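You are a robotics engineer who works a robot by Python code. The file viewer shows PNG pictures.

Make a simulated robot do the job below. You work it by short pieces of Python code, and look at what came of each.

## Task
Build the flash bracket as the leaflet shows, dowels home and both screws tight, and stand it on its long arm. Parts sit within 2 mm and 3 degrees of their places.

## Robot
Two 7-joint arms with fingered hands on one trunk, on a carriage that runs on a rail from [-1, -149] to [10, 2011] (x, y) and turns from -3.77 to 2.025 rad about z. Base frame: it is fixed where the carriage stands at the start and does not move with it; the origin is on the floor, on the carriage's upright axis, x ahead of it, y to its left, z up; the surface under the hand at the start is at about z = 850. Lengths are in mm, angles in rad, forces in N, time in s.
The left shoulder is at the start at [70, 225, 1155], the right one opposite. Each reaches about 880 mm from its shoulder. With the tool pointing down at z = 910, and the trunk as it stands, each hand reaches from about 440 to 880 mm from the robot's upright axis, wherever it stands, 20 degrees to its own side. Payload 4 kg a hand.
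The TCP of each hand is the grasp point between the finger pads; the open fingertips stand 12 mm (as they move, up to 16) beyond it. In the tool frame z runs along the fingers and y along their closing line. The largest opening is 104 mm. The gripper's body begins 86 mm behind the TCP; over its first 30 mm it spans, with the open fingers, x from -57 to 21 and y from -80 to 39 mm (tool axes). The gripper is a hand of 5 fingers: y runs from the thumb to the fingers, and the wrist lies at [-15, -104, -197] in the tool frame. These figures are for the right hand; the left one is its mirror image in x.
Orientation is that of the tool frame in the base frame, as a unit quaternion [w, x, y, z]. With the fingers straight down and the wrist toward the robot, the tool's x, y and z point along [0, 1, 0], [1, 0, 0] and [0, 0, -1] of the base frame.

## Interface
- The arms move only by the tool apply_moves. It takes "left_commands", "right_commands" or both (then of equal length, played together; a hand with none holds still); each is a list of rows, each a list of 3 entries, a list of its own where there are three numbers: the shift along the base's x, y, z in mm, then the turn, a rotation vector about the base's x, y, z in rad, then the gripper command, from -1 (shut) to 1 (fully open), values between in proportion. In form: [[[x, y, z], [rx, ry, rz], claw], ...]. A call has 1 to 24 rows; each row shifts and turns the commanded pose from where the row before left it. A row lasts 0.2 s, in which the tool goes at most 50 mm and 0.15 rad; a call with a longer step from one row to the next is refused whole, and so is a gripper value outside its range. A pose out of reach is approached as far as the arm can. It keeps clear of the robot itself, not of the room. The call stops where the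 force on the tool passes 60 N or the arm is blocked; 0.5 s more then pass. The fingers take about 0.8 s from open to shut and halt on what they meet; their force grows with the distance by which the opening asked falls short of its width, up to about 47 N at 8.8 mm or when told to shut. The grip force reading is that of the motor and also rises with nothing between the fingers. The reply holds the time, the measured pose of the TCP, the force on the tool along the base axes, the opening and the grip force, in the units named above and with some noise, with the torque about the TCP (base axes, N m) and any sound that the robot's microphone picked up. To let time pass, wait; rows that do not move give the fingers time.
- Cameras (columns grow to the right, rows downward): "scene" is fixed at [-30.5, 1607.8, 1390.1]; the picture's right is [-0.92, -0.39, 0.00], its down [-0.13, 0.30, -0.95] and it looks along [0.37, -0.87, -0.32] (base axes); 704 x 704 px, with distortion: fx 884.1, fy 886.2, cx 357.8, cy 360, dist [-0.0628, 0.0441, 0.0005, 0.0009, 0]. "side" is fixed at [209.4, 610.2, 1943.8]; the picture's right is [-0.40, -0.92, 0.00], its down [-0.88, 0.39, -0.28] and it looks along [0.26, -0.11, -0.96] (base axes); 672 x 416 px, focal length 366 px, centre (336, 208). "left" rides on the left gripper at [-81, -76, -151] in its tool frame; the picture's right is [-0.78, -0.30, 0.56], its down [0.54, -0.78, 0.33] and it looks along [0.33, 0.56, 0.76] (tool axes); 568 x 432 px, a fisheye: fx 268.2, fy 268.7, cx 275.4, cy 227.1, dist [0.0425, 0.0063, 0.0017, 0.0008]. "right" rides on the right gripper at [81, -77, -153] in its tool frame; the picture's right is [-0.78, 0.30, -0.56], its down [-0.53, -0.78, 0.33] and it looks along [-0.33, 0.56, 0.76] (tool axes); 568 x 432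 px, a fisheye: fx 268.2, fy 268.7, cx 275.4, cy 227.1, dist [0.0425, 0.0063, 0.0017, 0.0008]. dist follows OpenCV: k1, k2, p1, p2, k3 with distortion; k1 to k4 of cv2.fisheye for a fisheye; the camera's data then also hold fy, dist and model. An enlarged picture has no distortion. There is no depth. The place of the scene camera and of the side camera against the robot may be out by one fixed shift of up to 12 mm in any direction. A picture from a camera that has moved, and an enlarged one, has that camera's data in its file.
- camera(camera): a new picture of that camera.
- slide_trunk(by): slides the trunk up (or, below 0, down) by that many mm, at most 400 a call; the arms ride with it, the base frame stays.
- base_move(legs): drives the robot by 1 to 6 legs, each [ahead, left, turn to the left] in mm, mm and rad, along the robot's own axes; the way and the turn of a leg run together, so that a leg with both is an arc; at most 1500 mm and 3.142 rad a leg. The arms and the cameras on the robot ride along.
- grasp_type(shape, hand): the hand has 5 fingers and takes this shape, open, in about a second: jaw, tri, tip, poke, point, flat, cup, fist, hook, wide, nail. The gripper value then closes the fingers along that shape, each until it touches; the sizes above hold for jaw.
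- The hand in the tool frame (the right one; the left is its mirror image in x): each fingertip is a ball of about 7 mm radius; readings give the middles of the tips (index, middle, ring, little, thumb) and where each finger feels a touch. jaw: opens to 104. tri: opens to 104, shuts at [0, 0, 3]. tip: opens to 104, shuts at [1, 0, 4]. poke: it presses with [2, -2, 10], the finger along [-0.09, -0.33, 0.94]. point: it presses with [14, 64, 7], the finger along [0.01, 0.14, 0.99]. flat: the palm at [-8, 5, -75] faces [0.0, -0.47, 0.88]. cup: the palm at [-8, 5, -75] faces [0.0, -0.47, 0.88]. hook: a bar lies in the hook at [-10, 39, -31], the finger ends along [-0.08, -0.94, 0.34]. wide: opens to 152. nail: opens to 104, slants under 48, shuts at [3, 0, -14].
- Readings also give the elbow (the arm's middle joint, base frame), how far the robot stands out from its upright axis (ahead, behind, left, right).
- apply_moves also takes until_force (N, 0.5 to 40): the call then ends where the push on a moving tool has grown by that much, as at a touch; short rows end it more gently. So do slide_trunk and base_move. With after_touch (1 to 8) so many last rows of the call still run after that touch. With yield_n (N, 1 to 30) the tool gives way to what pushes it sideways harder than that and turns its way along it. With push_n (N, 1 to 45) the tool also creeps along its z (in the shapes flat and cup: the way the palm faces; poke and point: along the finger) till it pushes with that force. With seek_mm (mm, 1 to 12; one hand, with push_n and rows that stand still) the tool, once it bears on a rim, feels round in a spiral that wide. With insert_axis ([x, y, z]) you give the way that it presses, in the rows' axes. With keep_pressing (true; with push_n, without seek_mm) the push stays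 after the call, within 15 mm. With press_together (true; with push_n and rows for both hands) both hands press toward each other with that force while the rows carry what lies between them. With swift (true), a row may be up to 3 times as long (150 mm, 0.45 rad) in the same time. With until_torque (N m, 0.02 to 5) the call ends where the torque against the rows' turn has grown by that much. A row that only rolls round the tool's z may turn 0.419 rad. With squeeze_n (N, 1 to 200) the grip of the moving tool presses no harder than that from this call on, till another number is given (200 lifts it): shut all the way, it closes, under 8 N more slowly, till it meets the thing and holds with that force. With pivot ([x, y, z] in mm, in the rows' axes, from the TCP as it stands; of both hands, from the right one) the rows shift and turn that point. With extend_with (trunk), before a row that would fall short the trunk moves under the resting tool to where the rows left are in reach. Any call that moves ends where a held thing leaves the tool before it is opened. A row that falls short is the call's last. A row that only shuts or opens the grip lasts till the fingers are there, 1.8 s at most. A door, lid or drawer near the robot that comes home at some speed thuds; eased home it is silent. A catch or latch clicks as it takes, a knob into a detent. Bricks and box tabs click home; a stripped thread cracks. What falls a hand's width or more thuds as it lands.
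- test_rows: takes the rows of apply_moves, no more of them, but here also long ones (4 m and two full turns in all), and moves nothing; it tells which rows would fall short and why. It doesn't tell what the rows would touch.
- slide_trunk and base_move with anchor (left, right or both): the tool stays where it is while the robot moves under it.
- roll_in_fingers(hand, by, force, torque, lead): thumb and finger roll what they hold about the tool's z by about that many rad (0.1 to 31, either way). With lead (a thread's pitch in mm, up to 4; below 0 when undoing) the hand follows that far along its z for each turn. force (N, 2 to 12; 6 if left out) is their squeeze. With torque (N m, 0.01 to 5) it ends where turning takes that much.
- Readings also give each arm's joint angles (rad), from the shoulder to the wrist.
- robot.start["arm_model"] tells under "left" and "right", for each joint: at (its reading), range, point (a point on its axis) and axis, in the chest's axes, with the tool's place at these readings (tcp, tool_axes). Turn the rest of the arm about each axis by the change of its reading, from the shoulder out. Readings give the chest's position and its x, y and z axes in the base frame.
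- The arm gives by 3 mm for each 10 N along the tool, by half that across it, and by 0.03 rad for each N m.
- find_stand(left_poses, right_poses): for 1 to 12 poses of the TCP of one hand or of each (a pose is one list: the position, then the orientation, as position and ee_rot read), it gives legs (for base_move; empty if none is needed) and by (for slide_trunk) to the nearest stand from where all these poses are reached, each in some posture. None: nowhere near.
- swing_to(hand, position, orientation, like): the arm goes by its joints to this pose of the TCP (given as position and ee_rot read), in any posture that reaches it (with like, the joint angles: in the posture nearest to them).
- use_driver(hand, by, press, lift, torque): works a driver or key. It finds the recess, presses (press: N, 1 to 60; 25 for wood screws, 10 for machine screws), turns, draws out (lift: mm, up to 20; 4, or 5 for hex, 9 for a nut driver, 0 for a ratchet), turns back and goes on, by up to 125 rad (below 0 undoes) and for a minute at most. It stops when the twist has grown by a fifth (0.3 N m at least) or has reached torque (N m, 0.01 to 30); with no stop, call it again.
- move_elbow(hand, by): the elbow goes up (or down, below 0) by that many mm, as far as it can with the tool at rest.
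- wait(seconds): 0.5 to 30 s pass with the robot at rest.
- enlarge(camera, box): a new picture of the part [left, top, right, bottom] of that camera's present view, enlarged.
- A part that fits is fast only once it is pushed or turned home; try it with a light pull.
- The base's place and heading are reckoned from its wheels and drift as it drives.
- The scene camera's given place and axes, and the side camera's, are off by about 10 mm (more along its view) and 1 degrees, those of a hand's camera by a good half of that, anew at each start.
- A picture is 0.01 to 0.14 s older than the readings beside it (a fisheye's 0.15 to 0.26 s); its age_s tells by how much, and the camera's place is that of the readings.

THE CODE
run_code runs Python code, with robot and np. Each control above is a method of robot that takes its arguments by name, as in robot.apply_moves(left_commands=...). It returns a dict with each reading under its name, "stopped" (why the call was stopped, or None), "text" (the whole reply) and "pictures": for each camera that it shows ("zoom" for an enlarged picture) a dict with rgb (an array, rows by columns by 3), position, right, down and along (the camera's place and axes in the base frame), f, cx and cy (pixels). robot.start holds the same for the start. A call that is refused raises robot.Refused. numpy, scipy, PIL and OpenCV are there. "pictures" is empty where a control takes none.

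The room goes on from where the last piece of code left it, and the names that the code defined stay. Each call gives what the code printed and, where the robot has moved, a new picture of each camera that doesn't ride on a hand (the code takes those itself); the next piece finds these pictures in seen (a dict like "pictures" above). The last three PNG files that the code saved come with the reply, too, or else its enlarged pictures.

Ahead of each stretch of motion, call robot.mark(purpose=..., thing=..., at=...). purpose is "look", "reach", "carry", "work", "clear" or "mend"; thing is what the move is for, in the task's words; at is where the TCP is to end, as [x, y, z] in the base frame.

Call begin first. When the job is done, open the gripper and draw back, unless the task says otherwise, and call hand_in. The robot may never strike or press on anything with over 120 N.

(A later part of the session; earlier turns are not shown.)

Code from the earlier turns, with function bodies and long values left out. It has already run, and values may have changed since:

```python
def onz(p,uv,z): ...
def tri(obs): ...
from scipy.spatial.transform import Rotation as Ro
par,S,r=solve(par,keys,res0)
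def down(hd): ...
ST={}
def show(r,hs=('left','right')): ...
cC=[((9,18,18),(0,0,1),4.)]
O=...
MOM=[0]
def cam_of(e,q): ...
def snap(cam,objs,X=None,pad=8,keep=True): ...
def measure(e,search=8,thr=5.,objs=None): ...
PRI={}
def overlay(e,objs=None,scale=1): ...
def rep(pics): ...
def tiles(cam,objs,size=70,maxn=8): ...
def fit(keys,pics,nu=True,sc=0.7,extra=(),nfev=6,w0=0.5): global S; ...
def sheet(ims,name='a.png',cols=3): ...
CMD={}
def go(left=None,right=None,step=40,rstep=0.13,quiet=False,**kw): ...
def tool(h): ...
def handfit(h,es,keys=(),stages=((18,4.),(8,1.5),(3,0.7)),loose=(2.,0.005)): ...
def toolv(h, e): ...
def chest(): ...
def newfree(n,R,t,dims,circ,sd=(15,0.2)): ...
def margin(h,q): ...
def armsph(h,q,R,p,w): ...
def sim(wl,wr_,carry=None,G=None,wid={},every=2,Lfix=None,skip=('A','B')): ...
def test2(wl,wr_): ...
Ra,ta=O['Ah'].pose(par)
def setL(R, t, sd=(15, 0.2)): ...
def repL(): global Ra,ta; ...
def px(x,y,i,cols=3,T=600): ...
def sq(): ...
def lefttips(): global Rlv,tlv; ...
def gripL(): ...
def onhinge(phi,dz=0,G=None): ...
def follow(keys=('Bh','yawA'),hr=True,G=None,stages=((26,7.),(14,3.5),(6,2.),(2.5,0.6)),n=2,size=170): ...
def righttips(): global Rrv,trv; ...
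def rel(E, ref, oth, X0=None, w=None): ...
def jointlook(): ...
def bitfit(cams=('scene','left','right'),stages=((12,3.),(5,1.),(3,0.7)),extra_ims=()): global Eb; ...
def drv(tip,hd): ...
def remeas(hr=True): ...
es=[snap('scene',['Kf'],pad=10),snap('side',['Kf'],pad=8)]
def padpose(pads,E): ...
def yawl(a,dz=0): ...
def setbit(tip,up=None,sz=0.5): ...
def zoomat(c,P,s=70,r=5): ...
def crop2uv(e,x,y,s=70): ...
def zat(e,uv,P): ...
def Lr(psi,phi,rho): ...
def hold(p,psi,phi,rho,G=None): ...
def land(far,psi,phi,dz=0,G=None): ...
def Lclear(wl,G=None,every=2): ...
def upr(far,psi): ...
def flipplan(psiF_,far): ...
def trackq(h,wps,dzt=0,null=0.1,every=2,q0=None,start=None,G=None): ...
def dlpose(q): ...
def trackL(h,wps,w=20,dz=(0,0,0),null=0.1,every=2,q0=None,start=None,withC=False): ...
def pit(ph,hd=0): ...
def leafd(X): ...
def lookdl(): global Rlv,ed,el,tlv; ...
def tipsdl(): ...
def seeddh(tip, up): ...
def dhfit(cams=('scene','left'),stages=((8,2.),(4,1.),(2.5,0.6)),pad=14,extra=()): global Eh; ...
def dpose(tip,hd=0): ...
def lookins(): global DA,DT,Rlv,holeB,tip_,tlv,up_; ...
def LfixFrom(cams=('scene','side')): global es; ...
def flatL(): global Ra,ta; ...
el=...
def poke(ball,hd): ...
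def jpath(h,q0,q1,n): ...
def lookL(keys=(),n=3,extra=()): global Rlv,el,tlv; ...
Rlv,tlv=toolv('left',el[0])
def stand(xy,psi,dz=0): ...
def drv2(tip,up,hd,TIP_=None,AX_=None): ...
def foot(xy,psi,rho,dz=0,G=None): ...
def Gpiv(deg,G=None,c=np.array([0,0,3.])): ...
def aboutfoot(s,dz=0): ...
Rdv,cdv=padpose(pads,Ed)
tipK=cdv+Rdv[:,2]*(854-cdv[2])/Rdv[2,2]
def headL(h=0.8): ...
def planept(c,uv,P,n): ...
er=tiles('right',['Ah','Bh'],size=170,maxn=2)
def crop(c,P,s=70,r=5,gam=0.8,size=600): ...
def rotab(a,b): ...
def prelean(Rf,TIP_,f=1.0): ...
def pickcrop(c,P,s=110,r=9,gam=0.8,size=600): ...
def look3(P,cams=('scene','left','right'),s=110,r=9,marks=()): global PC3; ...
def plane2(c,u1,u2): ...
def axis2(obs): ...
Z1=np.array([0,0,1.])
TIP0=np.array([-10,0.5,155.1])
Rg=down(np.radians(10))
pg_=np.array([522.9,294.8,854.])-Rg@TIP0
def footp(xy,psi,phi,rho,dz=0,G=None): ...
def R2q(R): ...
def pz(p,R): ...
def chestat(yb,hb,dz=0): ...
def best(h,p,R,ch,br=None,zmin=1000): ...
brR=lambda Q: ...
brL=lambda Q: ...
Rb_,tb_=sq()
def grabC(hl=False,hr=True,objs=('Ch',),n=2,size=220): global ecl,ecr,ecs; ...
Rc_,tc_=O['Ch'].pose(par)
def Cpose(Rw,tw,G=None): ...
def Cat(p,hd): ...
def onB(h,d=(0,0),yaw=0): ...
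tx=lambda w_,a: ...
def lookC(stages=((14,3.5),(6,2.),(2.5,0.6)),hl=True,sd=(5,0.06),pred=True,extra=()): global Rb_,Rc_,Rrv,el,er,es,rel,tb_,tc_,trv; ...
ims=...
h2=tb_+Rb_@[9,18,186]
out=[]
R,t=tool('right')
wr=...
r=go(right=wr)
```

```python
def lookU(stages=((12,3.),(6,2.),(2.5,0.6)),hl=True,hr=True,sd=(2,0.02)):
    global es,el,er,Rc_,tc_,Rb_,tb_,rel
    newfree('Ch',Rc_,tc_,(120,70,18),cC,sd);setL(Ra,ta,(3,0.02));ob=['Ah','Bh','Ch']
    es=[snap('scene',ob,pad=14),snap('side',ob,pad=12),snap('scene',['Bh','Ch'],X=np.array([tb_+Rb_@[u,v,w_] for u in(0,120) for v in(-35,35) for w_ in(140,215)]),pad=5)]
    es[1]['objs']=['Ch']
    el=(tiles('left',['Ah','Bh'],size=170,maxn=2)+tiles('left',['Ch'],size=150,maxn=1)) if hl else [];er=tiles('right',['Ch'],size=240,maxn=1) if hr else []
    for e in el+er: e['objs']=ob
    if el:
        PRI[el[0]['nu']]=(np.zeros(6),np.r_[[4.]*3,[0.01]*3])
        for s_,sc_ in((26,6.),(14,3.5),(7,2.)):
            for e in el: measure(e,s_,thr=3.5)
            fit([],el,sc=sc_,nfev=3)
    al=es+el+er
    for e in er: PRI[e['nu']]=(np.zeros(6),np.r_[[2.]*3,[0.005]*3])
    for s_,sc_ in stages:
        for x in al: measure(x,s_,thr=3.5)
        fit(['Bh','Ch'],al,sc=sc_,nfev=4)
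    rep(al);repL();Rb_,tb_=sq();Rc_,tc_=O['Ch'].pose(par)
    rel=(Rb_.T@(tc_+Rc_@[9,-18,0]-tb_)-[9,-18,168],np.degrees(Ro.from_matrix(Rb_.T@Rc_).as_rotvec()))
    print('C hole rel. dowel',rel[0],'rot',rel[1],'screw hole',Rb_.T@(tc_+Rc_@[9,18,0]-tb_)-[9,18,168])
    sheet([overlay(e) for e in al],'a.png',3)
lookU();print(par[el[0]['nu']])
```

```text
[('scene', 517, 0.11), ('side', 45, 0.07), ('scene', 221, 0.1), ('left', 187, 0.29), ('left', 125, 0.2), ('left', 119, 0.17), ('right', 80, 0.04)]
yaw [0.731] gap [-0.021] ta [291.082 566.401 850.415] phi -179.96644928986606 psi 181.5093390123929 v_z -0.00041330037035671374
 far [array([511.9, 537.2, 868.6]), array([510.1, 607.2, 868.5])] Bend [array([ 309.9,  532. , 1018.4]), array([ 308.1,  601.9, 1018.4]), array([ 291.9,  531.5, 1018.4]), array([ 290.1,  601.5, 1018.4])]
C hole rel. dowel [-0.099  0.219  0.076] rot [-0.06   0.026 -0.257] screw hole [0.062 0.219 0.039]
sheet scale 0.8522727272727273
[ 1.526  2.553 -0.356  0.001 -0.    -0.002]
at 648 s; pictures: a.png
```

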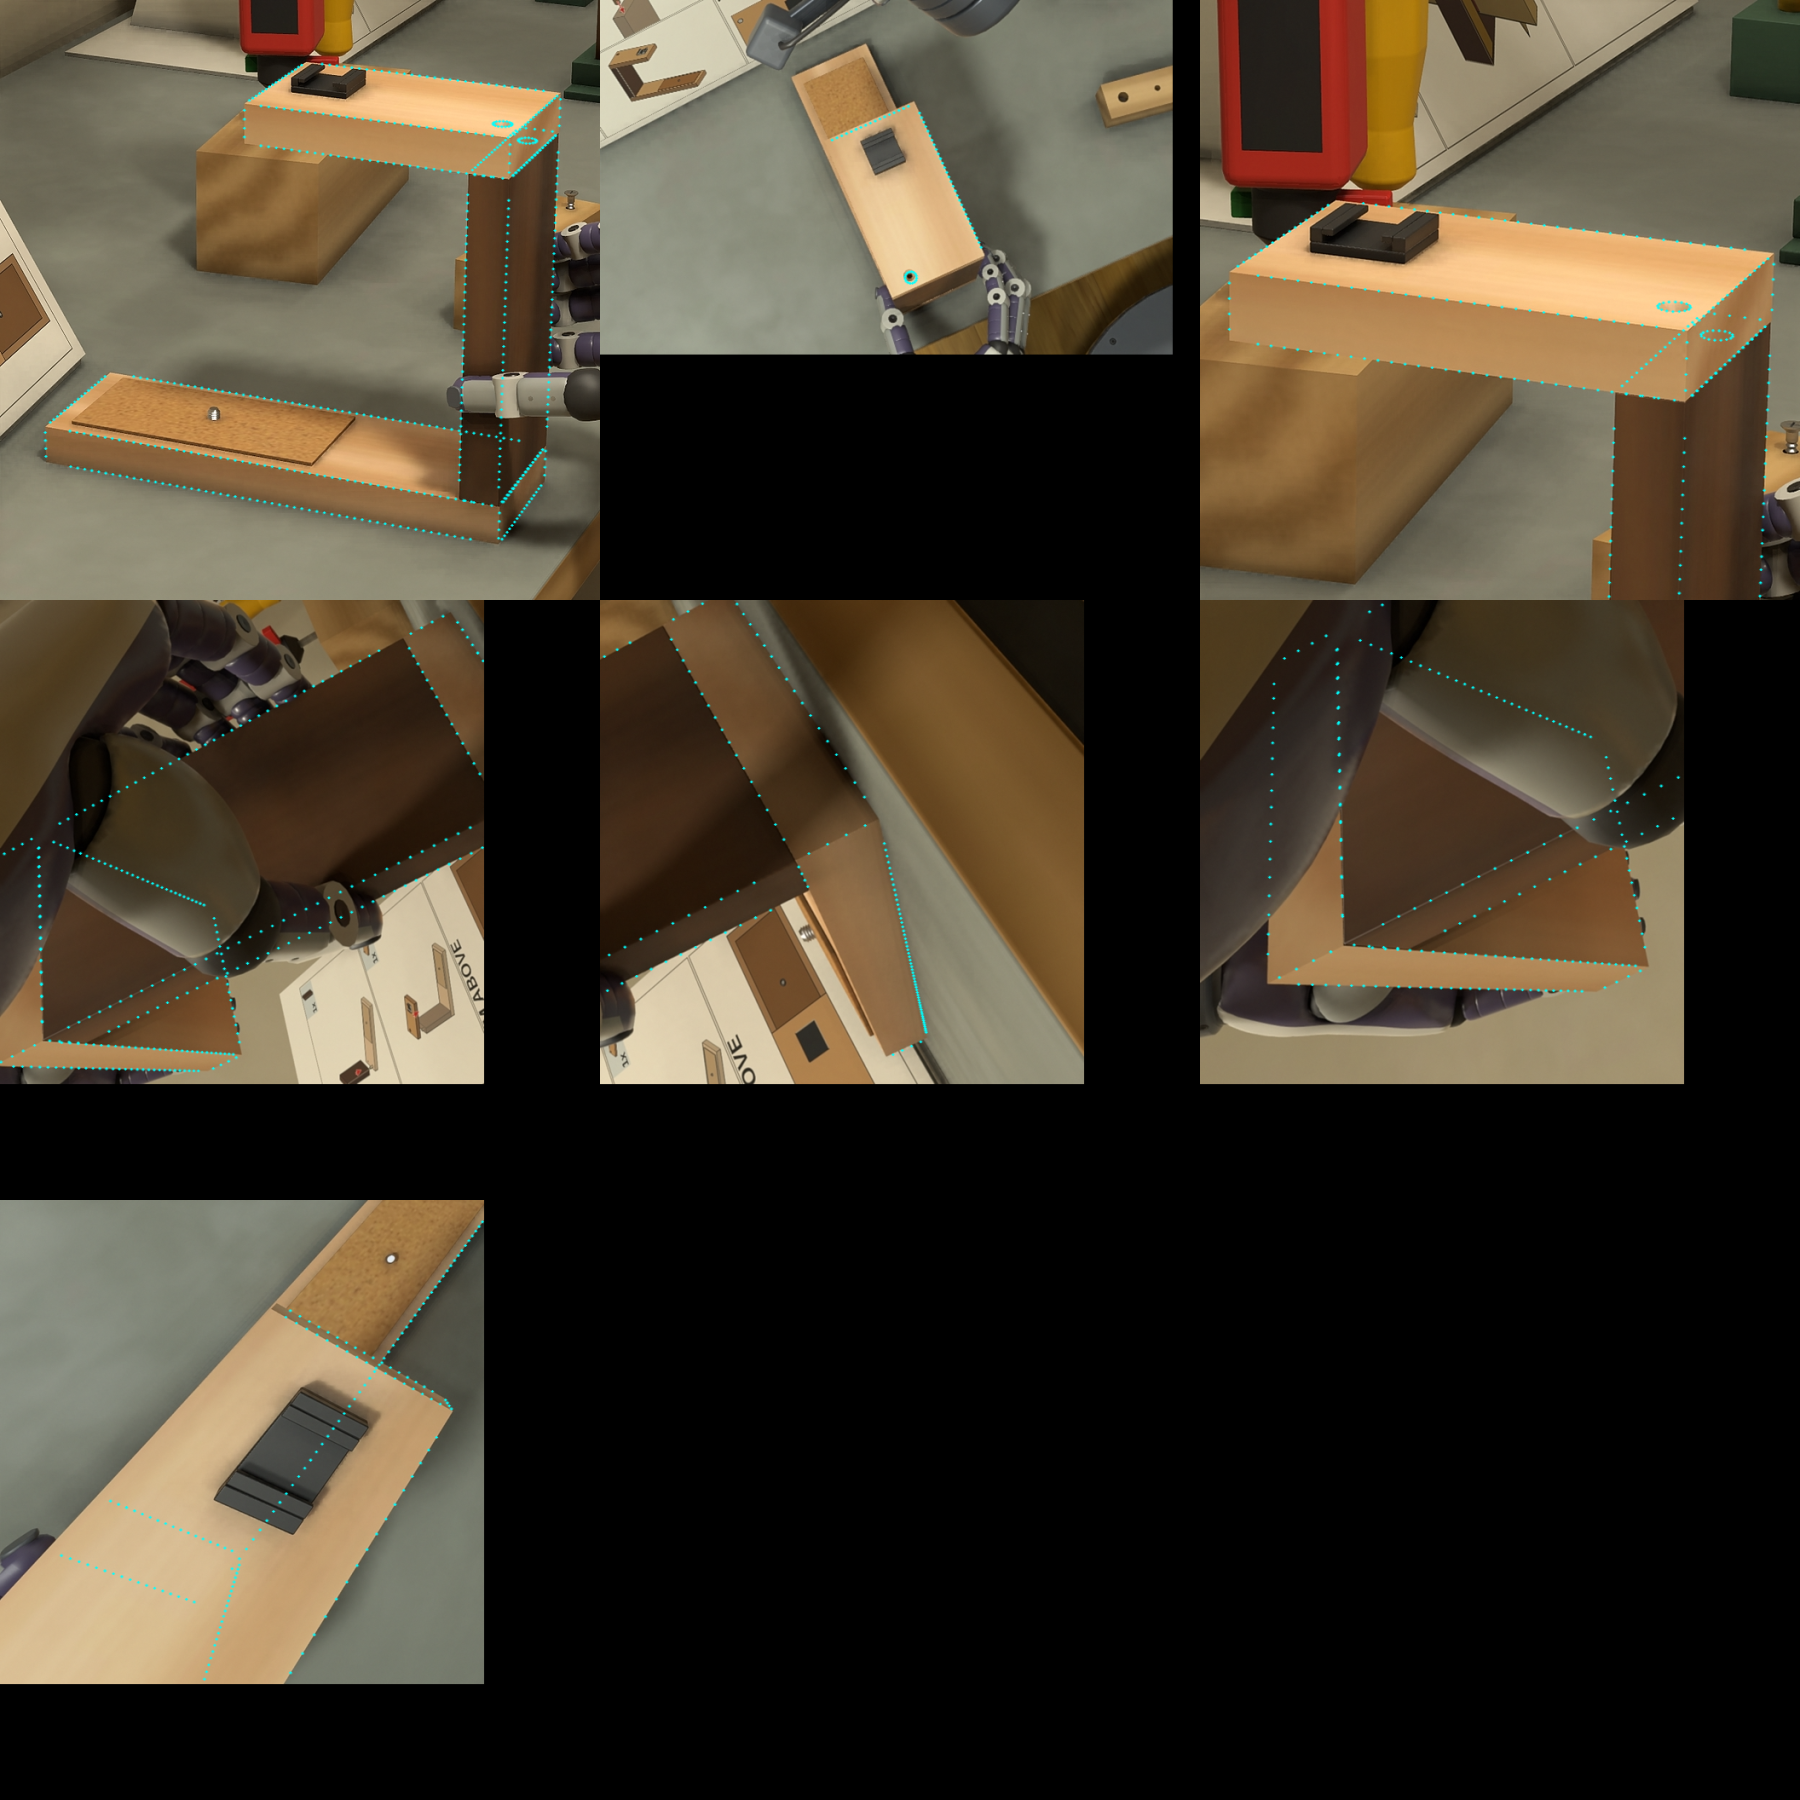

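```python
Rlv,tlv=toolv('left',el[0]);GL=gripL();CMD['left']=(Rlv,tlv)
hb0=ST['robot x, y, heading'][2];d_=-231*np.array([0.0051,1]);leg=[float(d_@[np.cos(hb0),np.sin(hb0)]),float(d_@[-np.sin(hb0),np.cos(hb0)]),0.]
robot.mark(purpose='reach',thing='driver',at=[float(x) for x in pg_])
r=robot.base_move(legs=[leg],anchor='left');MOM[0]+=1;show(r);print(ST['robot x, y, heading'],ST['chest position'])
look3(np.array([522.9,294.8,1010.]),cams=('scene','side','right'),s=300,r=65)
```

```text
t 653.0 stopped: None
left [298.6 569.1 919.1] y [-0.05  -0.998 -0.039] z [ 0.968 -0.039 -0.246] F [-0.6, -1.4, 0.0] T [-0.05, -0.01, -0.05] w 47.6 g 47.1 q [1.272, 0.585, -1.939, 1.11, 0.075, 1.049, -0.433] elb [-123.0, 562.2, 1163.8]
right [ 519.2  310.2 1107.4] y [0.985 0.173 0.008] z [ 0.009 -0.002 -1.   ] F [-0.2, -1.3, 0.6] T [-0.02, 0.0, 0.0] w 78.2 g 0.1 q [2.213, 0.853, -2.19, 2.103, -1.885, 1.511, -1.173] elb [538.5, -6.4, 1386.0]
left_touch: [[-6.1, 32.5, 3.7], [10.3, 31.7, 4.0], [27.0, 30.5, 0.2], [42.3, 31.5, -13.6], [0.5, -36.8, 2.7]] | stops so far: 1, the hardest at 65 N
[2.0, 49.2, 0.956] [0.1, 48.1, 1256.3]
at 653 s; pictures: scene, side, a.png
```

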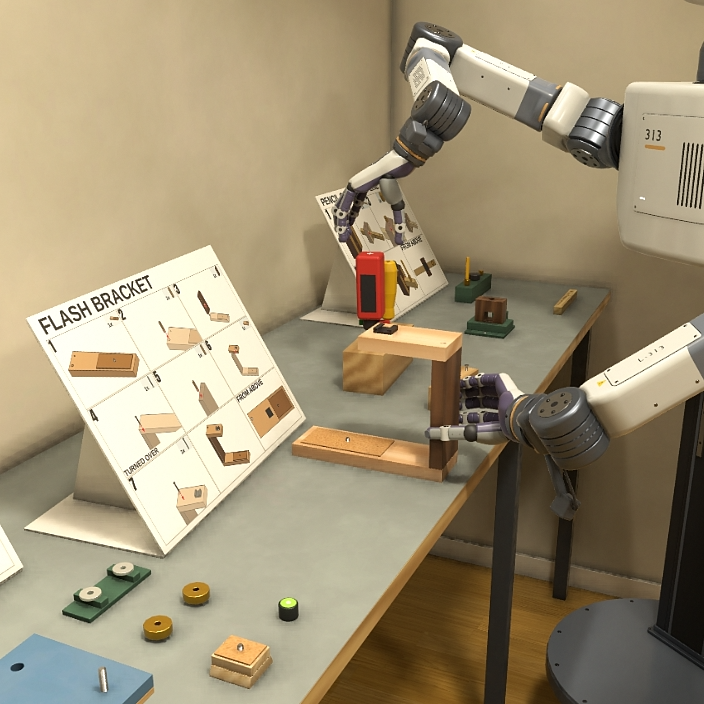

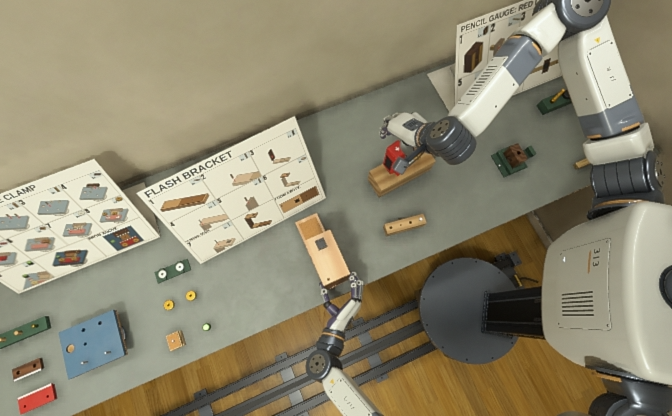

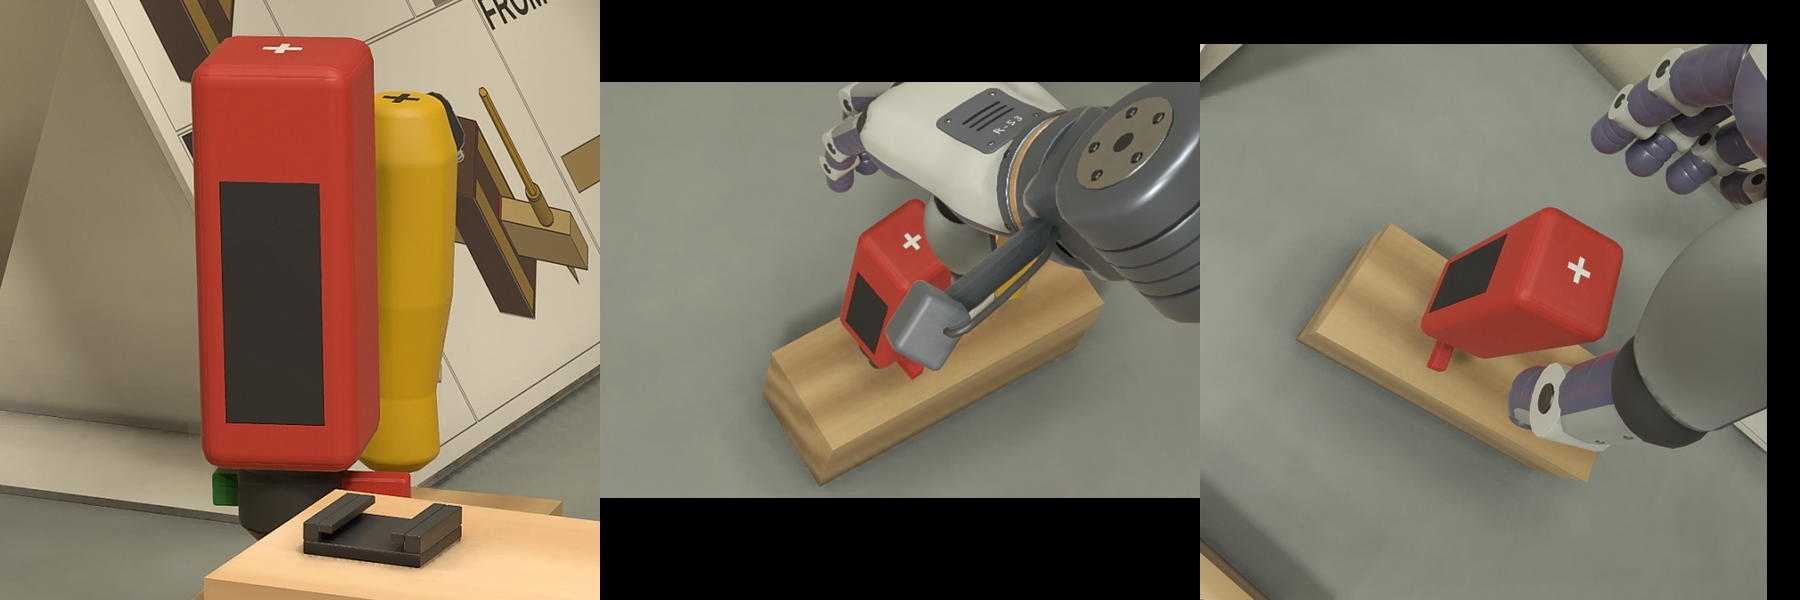

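```python
PCd=PC3
lookU(hr=False);Rlv,tlv=toolv('left',el[0]);GL=gripL();CMD['left']=(Rlv,tlv);print(par[el[0]['nu']])
ek=[snap('side',['K'],pad=10),snap('scene',['K'],pad=10)]+tiles('right',['K'],size=200,maxn=1)
K0=par['K'].copy();Rrv,trv=handfit('right',ek,keys=('K',),loose=(4.,0.008));print(par['K'],K0,trv,tool('right')[1]);er=ek[2:]
sheet([overlay(e) for e in ek],'b.png',3)
def recam(pc):
    im,c2,e=pc;cm=cam_of(e,par);c=dict(c2)
    for k_ in('position','right','down','along'): c[k_]=cm[k_]
    return c
cs,cd,cr_=[recam(p) for p in PCd]
top,res=tri([(cs,(282,49)),(cd,(312,242)),(cr_,(379,270))]);print('top',top,res)
PP=[]
for a,b in(((219,182),(306,234)),((320,184),(289,285)),((325,425),(231,311)),((226,423),(251,264))):
    X,res=tri([(cs,a),(cr_,b)]);PP.append(X);print(X,res)
PP=np.array(PP);yy=PP[0]+PP[3]-PP[1]-PP[2];upd=PP[0]+PP[1]-PP[2]-PP[3];upd/=np.linalg.norm(upd);print('heading',np.degrees(np.arctan2(yy[1],yy[0])),'up',upd,(top-np.r_[522.8,295,854])/np.linalg.norm(top-np.r_[522.8,295,854]))
```

```text
[('scene', 519, 0.1), ('side', 60, 0.24), ('scene', 220, 0.1), ('left', 157, 0.24), ('left', 127, 0.18), ('left', 119, 0.16)]
yaw [0.731] gap [-0.021] ta [290.764 570.425 850.373] phi -179.97220834485802 psi 181.44021423906477 v_z -0.0006810156843019061
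 far [array([511.6, 541. , 868.5]), array([509.8, 611. , 868.5])] Bend [array([ 309.6,  536. , 1018.4]), array([ 307.8,  606. , 1018.4]), array([ 291.6,  535.5, 1018.4]), array([ 289.8,  605.5, 1018.3])]
C hole rel. dowel [-0.089  0.178  0.069] rot [-0.039  0.015 -0.222] screw hole [0.051 0.177 0.045]
sheet scale 0.8522727272727273
[ 2.464  2.338 -0.304  0.    -0.001 -0.002]
[('side', 131, 0.45), ('scene', 99, 0.28), ('right', 131, 0.2)]
nr159 [ 3.371 -3.32   1.699 -0.005 -0.009 -0.001]
[518.135 346.364  -1.474] [517.973 346.868  -1.472] [ 521.331  310.582 1108.017] [ 518.082  310.611 1107.39 ]
sheet scale 0.8522727272727273
top [ 528.437  297.009 1076.487] [0.8012035442715547, 0.4505320527762724, 0.8509418096687456]
[ 535.503  319.964 1045.688] [0.45216477873560373, 0.45216477873561745]
[ 511.969  313.804 1046.521] [2.1846417209254416, 2.1846417209254927]
[509.238 312.58  982.557] [0.8611833527490242, 0.8611833527492623]
[534.09  318.106 981.567] [0.27163826875723057, 0.2716382687572616]
heading 13.578511940032163 up [0.032 0.024 0.999] [0.025 0.009 1.   ]
at 653 s; pictures: a.png, b.png
```

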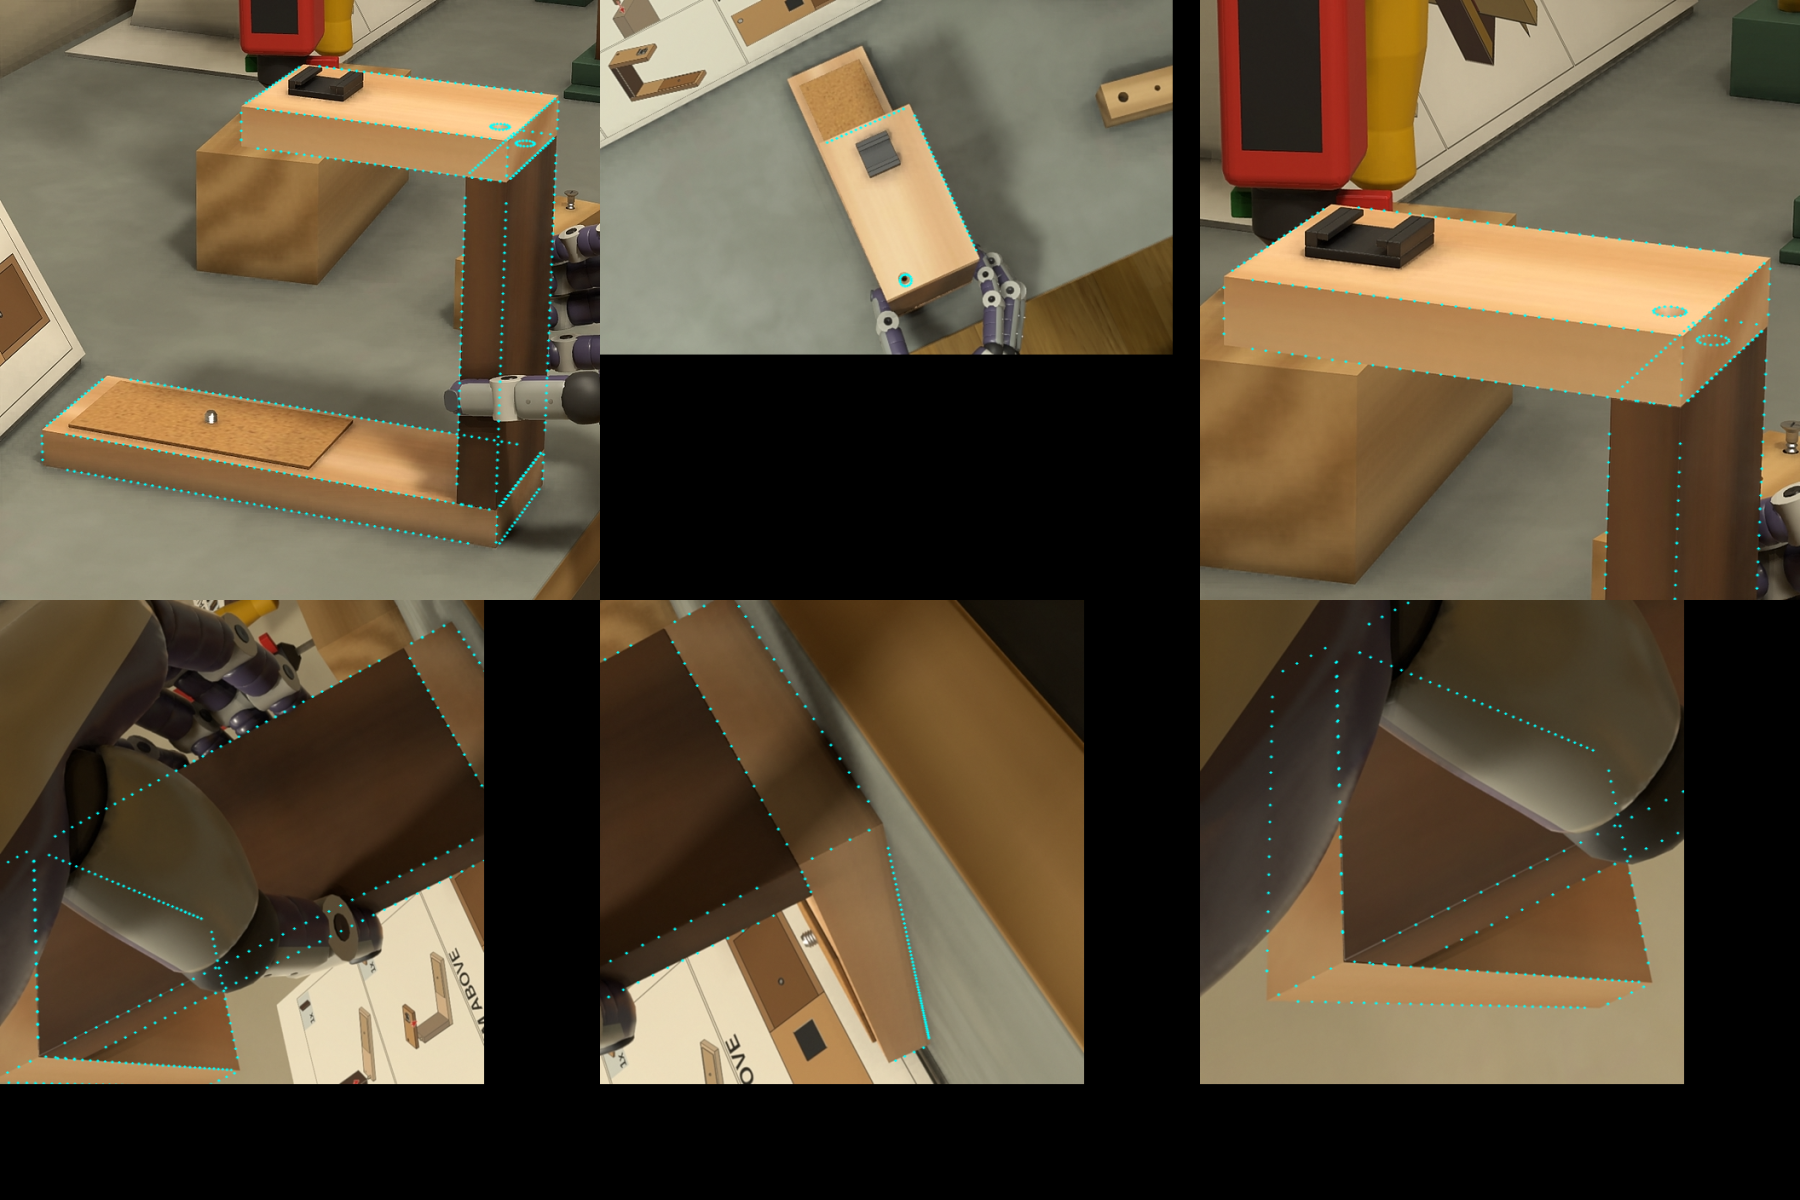

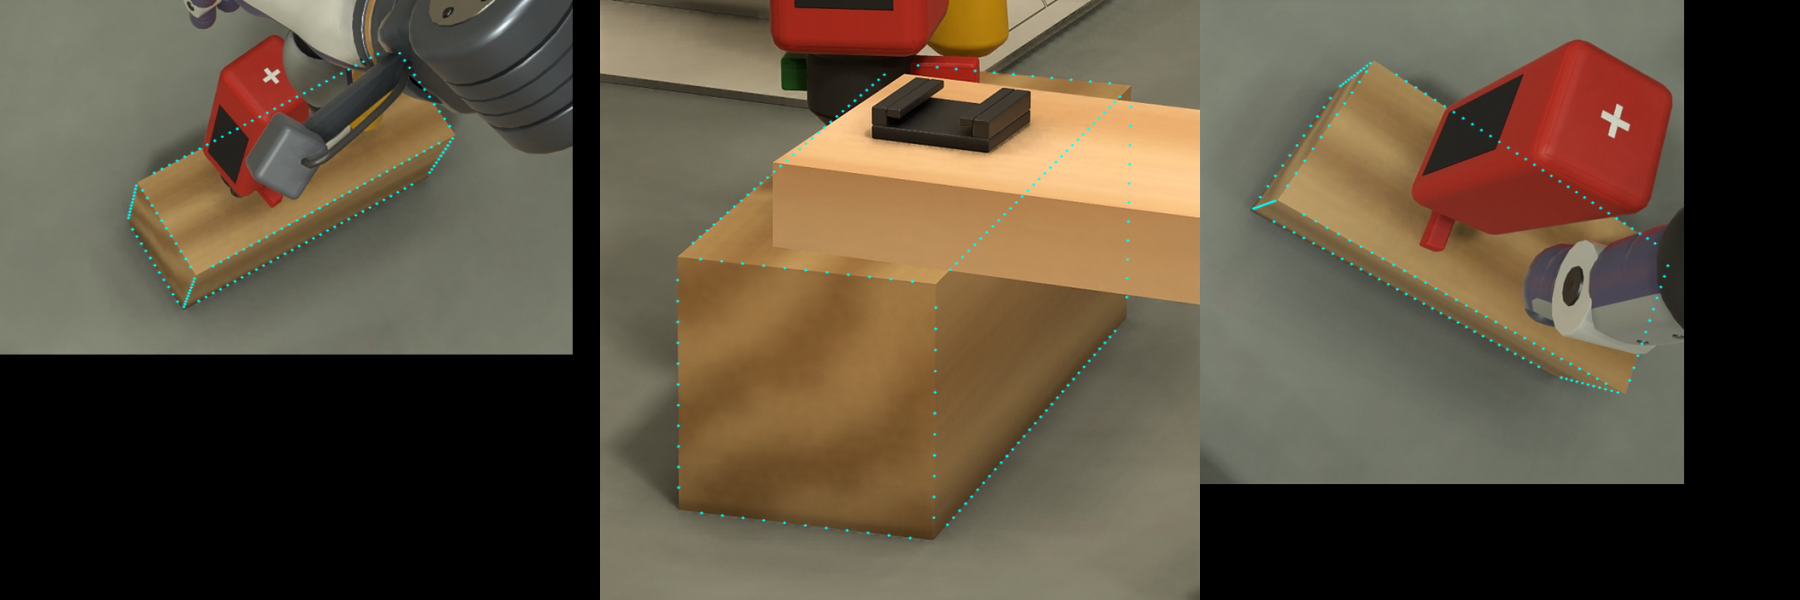

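```python
top,res=tri([(cs,(282,49)),(cd,(312,242))]);print(top,res,onz(cr_,(379,270),top[2]))
for a,b,z_ in(((306,234),(289,285),1046),((251,264),(231,311),982)):
    d=np.ravel(onz(cr_,a,z_))-np.ravel(onz(cr_,b,z_));print(np.degrees(np.arctan2(d[1],d[0])),np.linalg.norm(d))
ims=[pickcrop('right',np.r_[top[:2],1050],s=280,r=30)];sheet([ims[0][0]],'a.png',1);c9=ims[0][1]
print(tipK,Rdv)
```

```text
[ 527.983  297.317 1076.368] [0.45616524708486084, 0.45616524708469675] [[ 529.43   296.57  1076.368]]
15.460786679107976 22.28004619691084
13.052531104921965 24.62049495104541
[522.75  295.108 854.   ] [[-0.099  0.995 -0.013]
 [ 0.995  0.099 -0.003]
 [-0.001 -0.013 -1.   ]]
at 653 s; pictures: a.png
```

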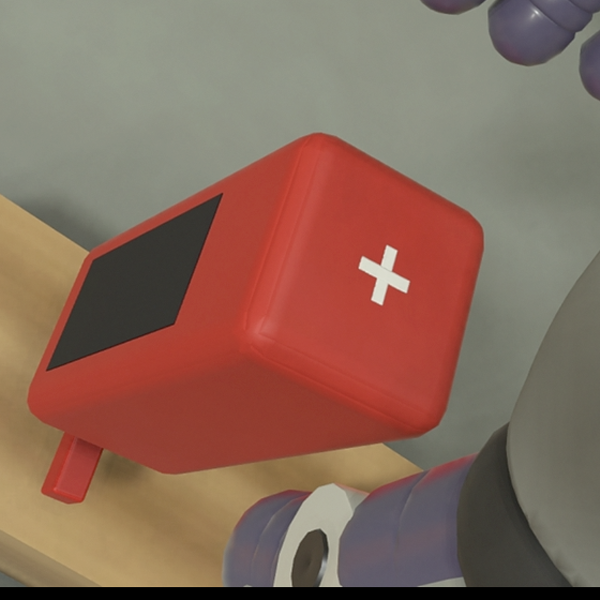

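```python
hs_=[]
for a,b,z_,o_ in(((222,193),(175,324),1046,0),((93,260),(48,370),982,0),((391,247),(377,304),1076.4,0),((361,262),(408,288),1076.4,-90)):
    d=np.ravel(onz(c9,a,z_))-np.ravel(onz(c9,b,z_));hs_.append(np.degrees(np.arctan2(d[1],d[0]))+o_);print(hs_[-1],np.linalg.norm(d))
dtop=top-np.ravel(onz(c9,(384,275),top[2]));print(dtop)
hD_=float(np.mean(hs_[:2]));upd=top-np.r_[522.3,294.3,854]+0;upd/=np.linalg.norm(upd);print(upd)
CMD['right']=(Rrv,trv+dtop*0.8)
Rg=rotab(Z1,upd)@down(np.radians(hD_));pg_=top-upd*(1076.4-854)-Rg@TIP0;print(pg_)
wr=[(pg_+upd*85,Rg,0.45,2),(pg_,Rg,0.42,5),(None,None,0.42,3)]
test2(None,wr)
r=go(right=wr)
ek=[snap('side',['K'],pad=10),snap('scene',['K'],pad=10)]+tiles('right',['K'],size=200,maxn=1)
Rrv,trv=handfit('right',ek,loose=(4.,0.004));print(trv-pg_,np.degrees(Ro.from_matrix(Rrv@Rg.T).as_rotvec()));er=ek[2:]
look3(np.array([526,296,1010.]),cams=('scene','side','right'),s=290,r=60,marks=list(np.array(ST['right_fingertips'])@Rrv.T+trv)+list(PP))
```

```text
14.098823912209836 25.502889742599695
13.973443686016003 25.364956518248047
15.679261747915247 10.14404939118453
11.647704365282038 10.046686737298751
[-1.395  0.618  0.   ]
[0.026 0.014 1.   ]
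[ 523.352  305.984 1009.04 ]
10 rows: every row is in reach
t 655.1 stopped: None
right [ 522.5  306.5 1008.5] y [ 0.969  0.246 -0.019] z [-0.017 -0.012 -1.   ] F [-0.4, 0.6, -0.5] T [0.05, -0.03, 0.0] w 76.7 g 0.1 q [1.929, 0.909, -2.168, 2.11, -2.143, 1.424, -1.145] elb [558.2, 0.3, 1323.7]
left_mean force: [-0.32, -0.01, 0.18] | left_touch: [[-5.8, 33.4, 3.9], [10.5, 31.9, 4.7], [26.9, 31.3, -0.1], [40.8, 31.8, -14.4], [-0.7, -38.0, 1.7]] | right_mean force: [0.16, 0.23, -0.26] | right joints allow a turn about the tool's z of: [4.712, -1.222] | stops so far: 1, the hardest at 65 N
right off cmd [ 0.793 -0.197 -0.555] [ 0.001 -0.011  0.001]
[('side', 115, 0.53), ('scene', 98, 0.29), ('right', 134, 0.22)]
nr160 [-0.806  0.052 -0.866 -0.001 -0.002 -0.   ]
[-0.395  0.568 -0.533] [ 0.111 -0.525  0.078]
at 655 s; pictures: scene, side, a.png
```

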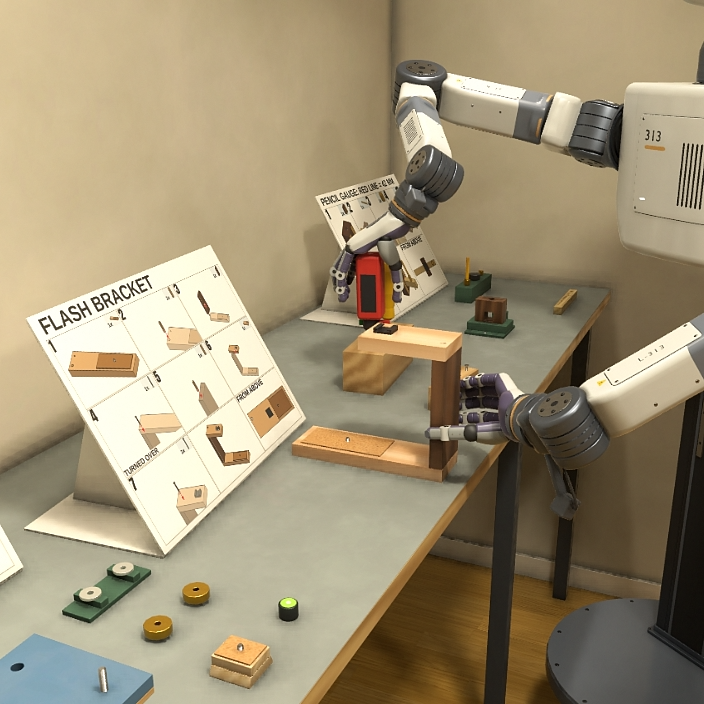

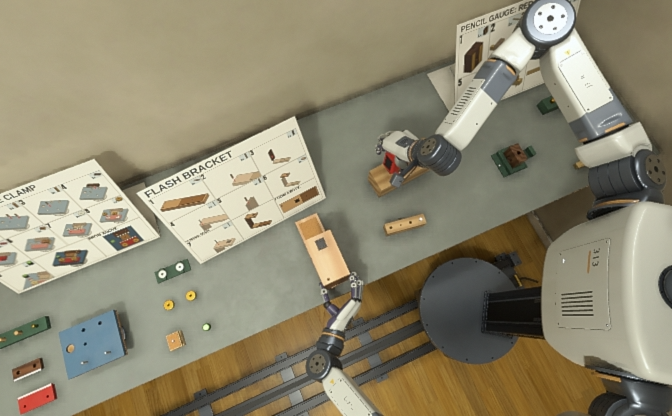

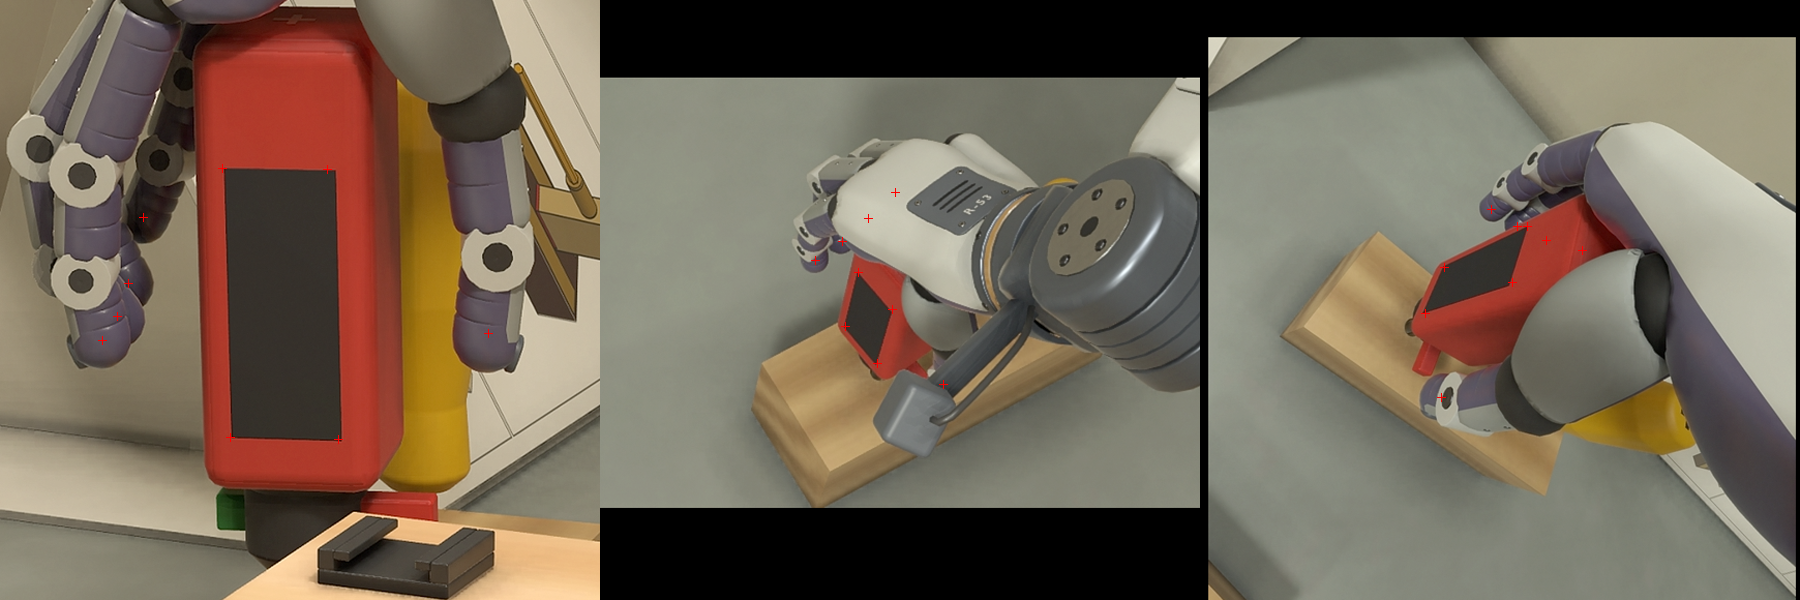

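```python
CMD['right']=(Rrv,trv)
r=go(right=[(None,None,-1,1),(None,None,-1,2)],squeeze_n=7)
r=go(right=[(None,None,-1,3)],squeeze_n=200)
look3(np.array([364.5,269,895.]),cams=('scene','side'),s=200,r=14,marks=[np.array([364.5,269,898.])])
```

```text
t 657.4 stopped: None
right [ 522.5  306.1 1008.8] y [ 0.97   0.244 -0.017] z [-0.014 -0.012 -1.   ] F [0.9, 0.1, -0.5] T [-0.02, -0.14, 0.0] w 35.9 g 6.2 q [1.93, 0.909, -2.168, 2.114, -2.147, 1.426, -1.143] elb [558.2, 0.3, 1323.7]
left_mean force: [-0.13, -0.05, 0.25] | left_touch: [[-5.8, 33.0, 4.7], [10.8, 32.0, 3.2], [26.9, 30.2, -0.4], [42.1, 31.5, -13.1], [-0.5, -37.7, 2.8]] | right_mean force: [0.31, 0.13, -0.01] | right_touch: [[5.9, 18.5, 3.7], [-10.9, 18.6, 4.1], [-26.6, 17.3, 0.5], -, [0.1, -23.6, 3.0]] | right joints allow a turn about the tool's z of: [4.712, -1.222] | stops so far: 1, the hardest at 65 N
right off cmd [ 0.304 -0.281  0.374] [ 0.    -0.004 -0.001]
t 658.4 stopped: None
right [ 522.5  306.4 1008.3] y [ 0.97   0.244 -0.018] z [-0.015 -0.013 -1.   ] F [0.2, 0.1, -0.1] T [-0.04, -0.06, 0.0] w 25.8 g 47.4 q [1.93, 0.911, -2.168, 2.114, -2.145, 1.426, -1.143] elb [558.2, 0.3, 1323.7]
left_mean force: [0.05, -0.52, 0.42] | left_touch: [[-5.7, 33.5, 3.5], [11.3, 31.7, 4.0], [25.9, 31.0, -0.4], [42.1, 31.2, -14.6], [0.3, -37.8, 1.4]] | right_mean force: [0.95, -0.03, 0.23] | right_touch: [[7.6, 20.1, 3.8], [-10.6, 18.9, 4.2], [-27.3, 17.3, 0.1], -, [0.7, -23.4, 3.1]] | right joints allow a turn about the tool's z of: [4.712, -1.222] | stops so far: 1, the hardest at 65 N
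right off cmd [ 0.229 -0.459  0.282] [-0.001 -0.003 -0.002]
at 658 s; pictures: scene, side, a.png
```

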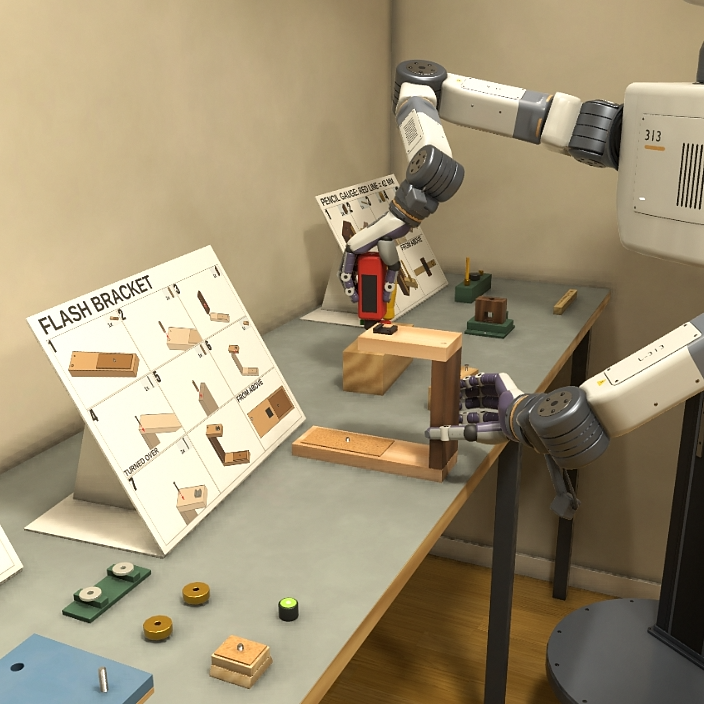

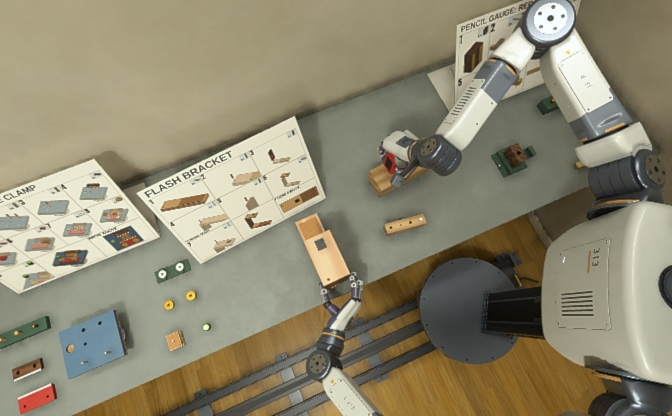

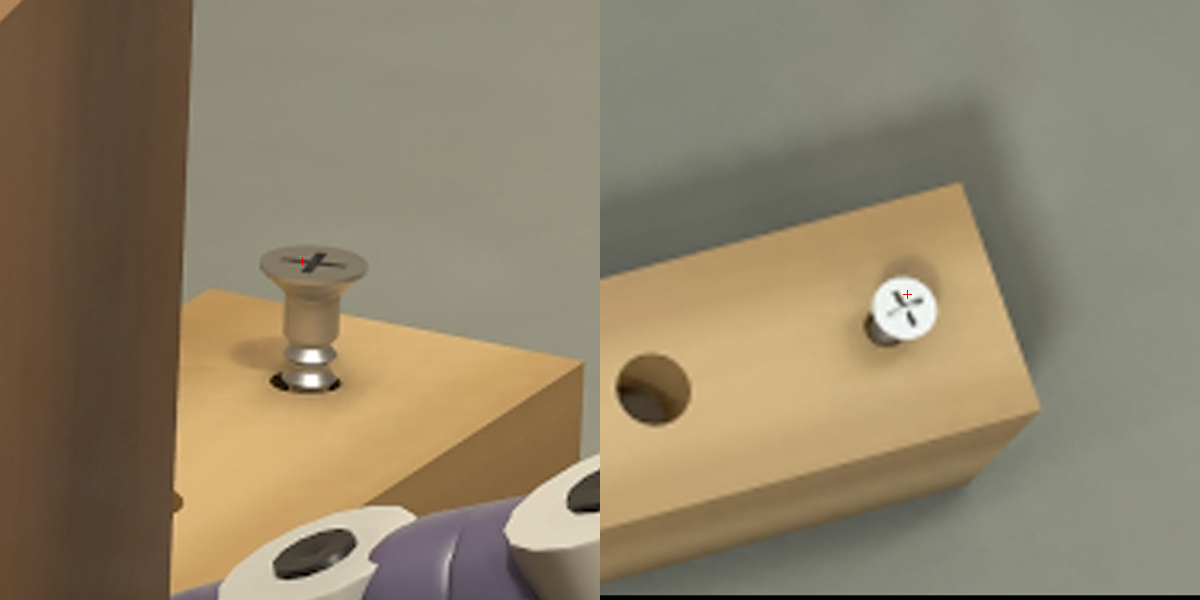

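```python
cs,cd=[p[1] for p in PC3];hs2,res=tri([(cs,(314,264)),(cd,(305,308))]);print(hs2,res)
ch=chest()
for a in(30,14,0,-15,-30): print(a,best('right',hs2+[0,10,165],down(np.radians(a)),ch,brR)[:2])
R,t=tool('right');CMD['right']=(R,t);TIP=np.array([-10,-1.5,155.1]);AX=np.array([0,0,-1.])
pS,RS=drv2(hs2+[0,0,14],Z1,-8)
wr=[(t+[0.6,0.3,30],None,-1,2),(t+[1.2,0.6,92],None,-1,3),((t+pS)/2+[0,0,68],down(np.radians(3)),-1,4),(pS+[4,1,14],RS,-1,4),(pS,RS,-1,2),(None,None,-1,3)]
test2(None,wr);Q=sim(None,wr,wid={'left':70,'right':40},every=3)
```

```text
[363.131 270.123 898.289] [0.14361648952051806, 0.14361648952053682]
30 (np.float64(0.011022238230035786), array([ 1.645,  0.785, -1.628,  2.502, -2.098,  1.868, -1.067]))
14 (np.float64(0.08403023020845746), array([ 2.484,  0.28 , -2.446,  2.429, -1.692,  1.158, -0.55 ]))
0 (np.float64(0.16335745311219574), array([ 2.366,  0.32 , -2.33 ,  2.35 , -1.56 ,  1.358, -0.429]))
-15 (np.float64(0.25678570116135147), array([ 2.236,  0.359, -2.218,  2.256, -1.448,  1.546, -0.273]))
-30 (np.float64(0.3524334526448798), array([ 2.203,  0.34 , -2.208,  2.161, -1.306,  1.596, -0.123]))
18 rows: every row is in reach
3 hands 286 Lmin z -0.0
    r [ 524.  306. 1059.] [ 2.03  0.93 -2.12  2.12 -2.03  1.49 -1.22] e0 elb [ 554.  -14. 1344.] L (281, 254) {'driver': -14}
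6 hands 304 Lmin z -0.0
    r [ 504.  303. 1102.] [ 2.11  0.9  -2.06  2.15 -1.91  1.59 -1.18] e0 elb [ 548.  -11. 1365.] L (312, 277) {'driver': 10}
9 hands 281 Lmin z -0.0
    r [ 445.  293. 1106.] [ 2.11  0.77 -2.01  2.24 -1.78  1.73 -0.85] e0 elb [ 536.   31. 1382.] L (323, 266) {'driver': 30}
12 hands 256 Lmin z -0.0
    r [ 389.  284. 1088.] [ 2.06  0.6  -1.97  2.29 -1.65  1.8  -0.51] e0 elb [ 520.   87. 1386.] L (319, 245) {}
15 hands 245 Lmin z -0.0
    r [ 366.  280. 1067.] [ 2.01  0.52 -1.97  2.3  -1.62  1.8  -0.36] e0 elb [ 511.  114. 1378.] L (309, 230) {}
18 hands 245 Lmin z -0.0
    r [ 366.  280. 1067.] [ 2.01  0.52 -1.97  2.3  -1.62  1.8  -0.36] e0 elb [ 511.  114. 1378.] L (309, 230) {}
at 658 s; pictures: scene, side
```

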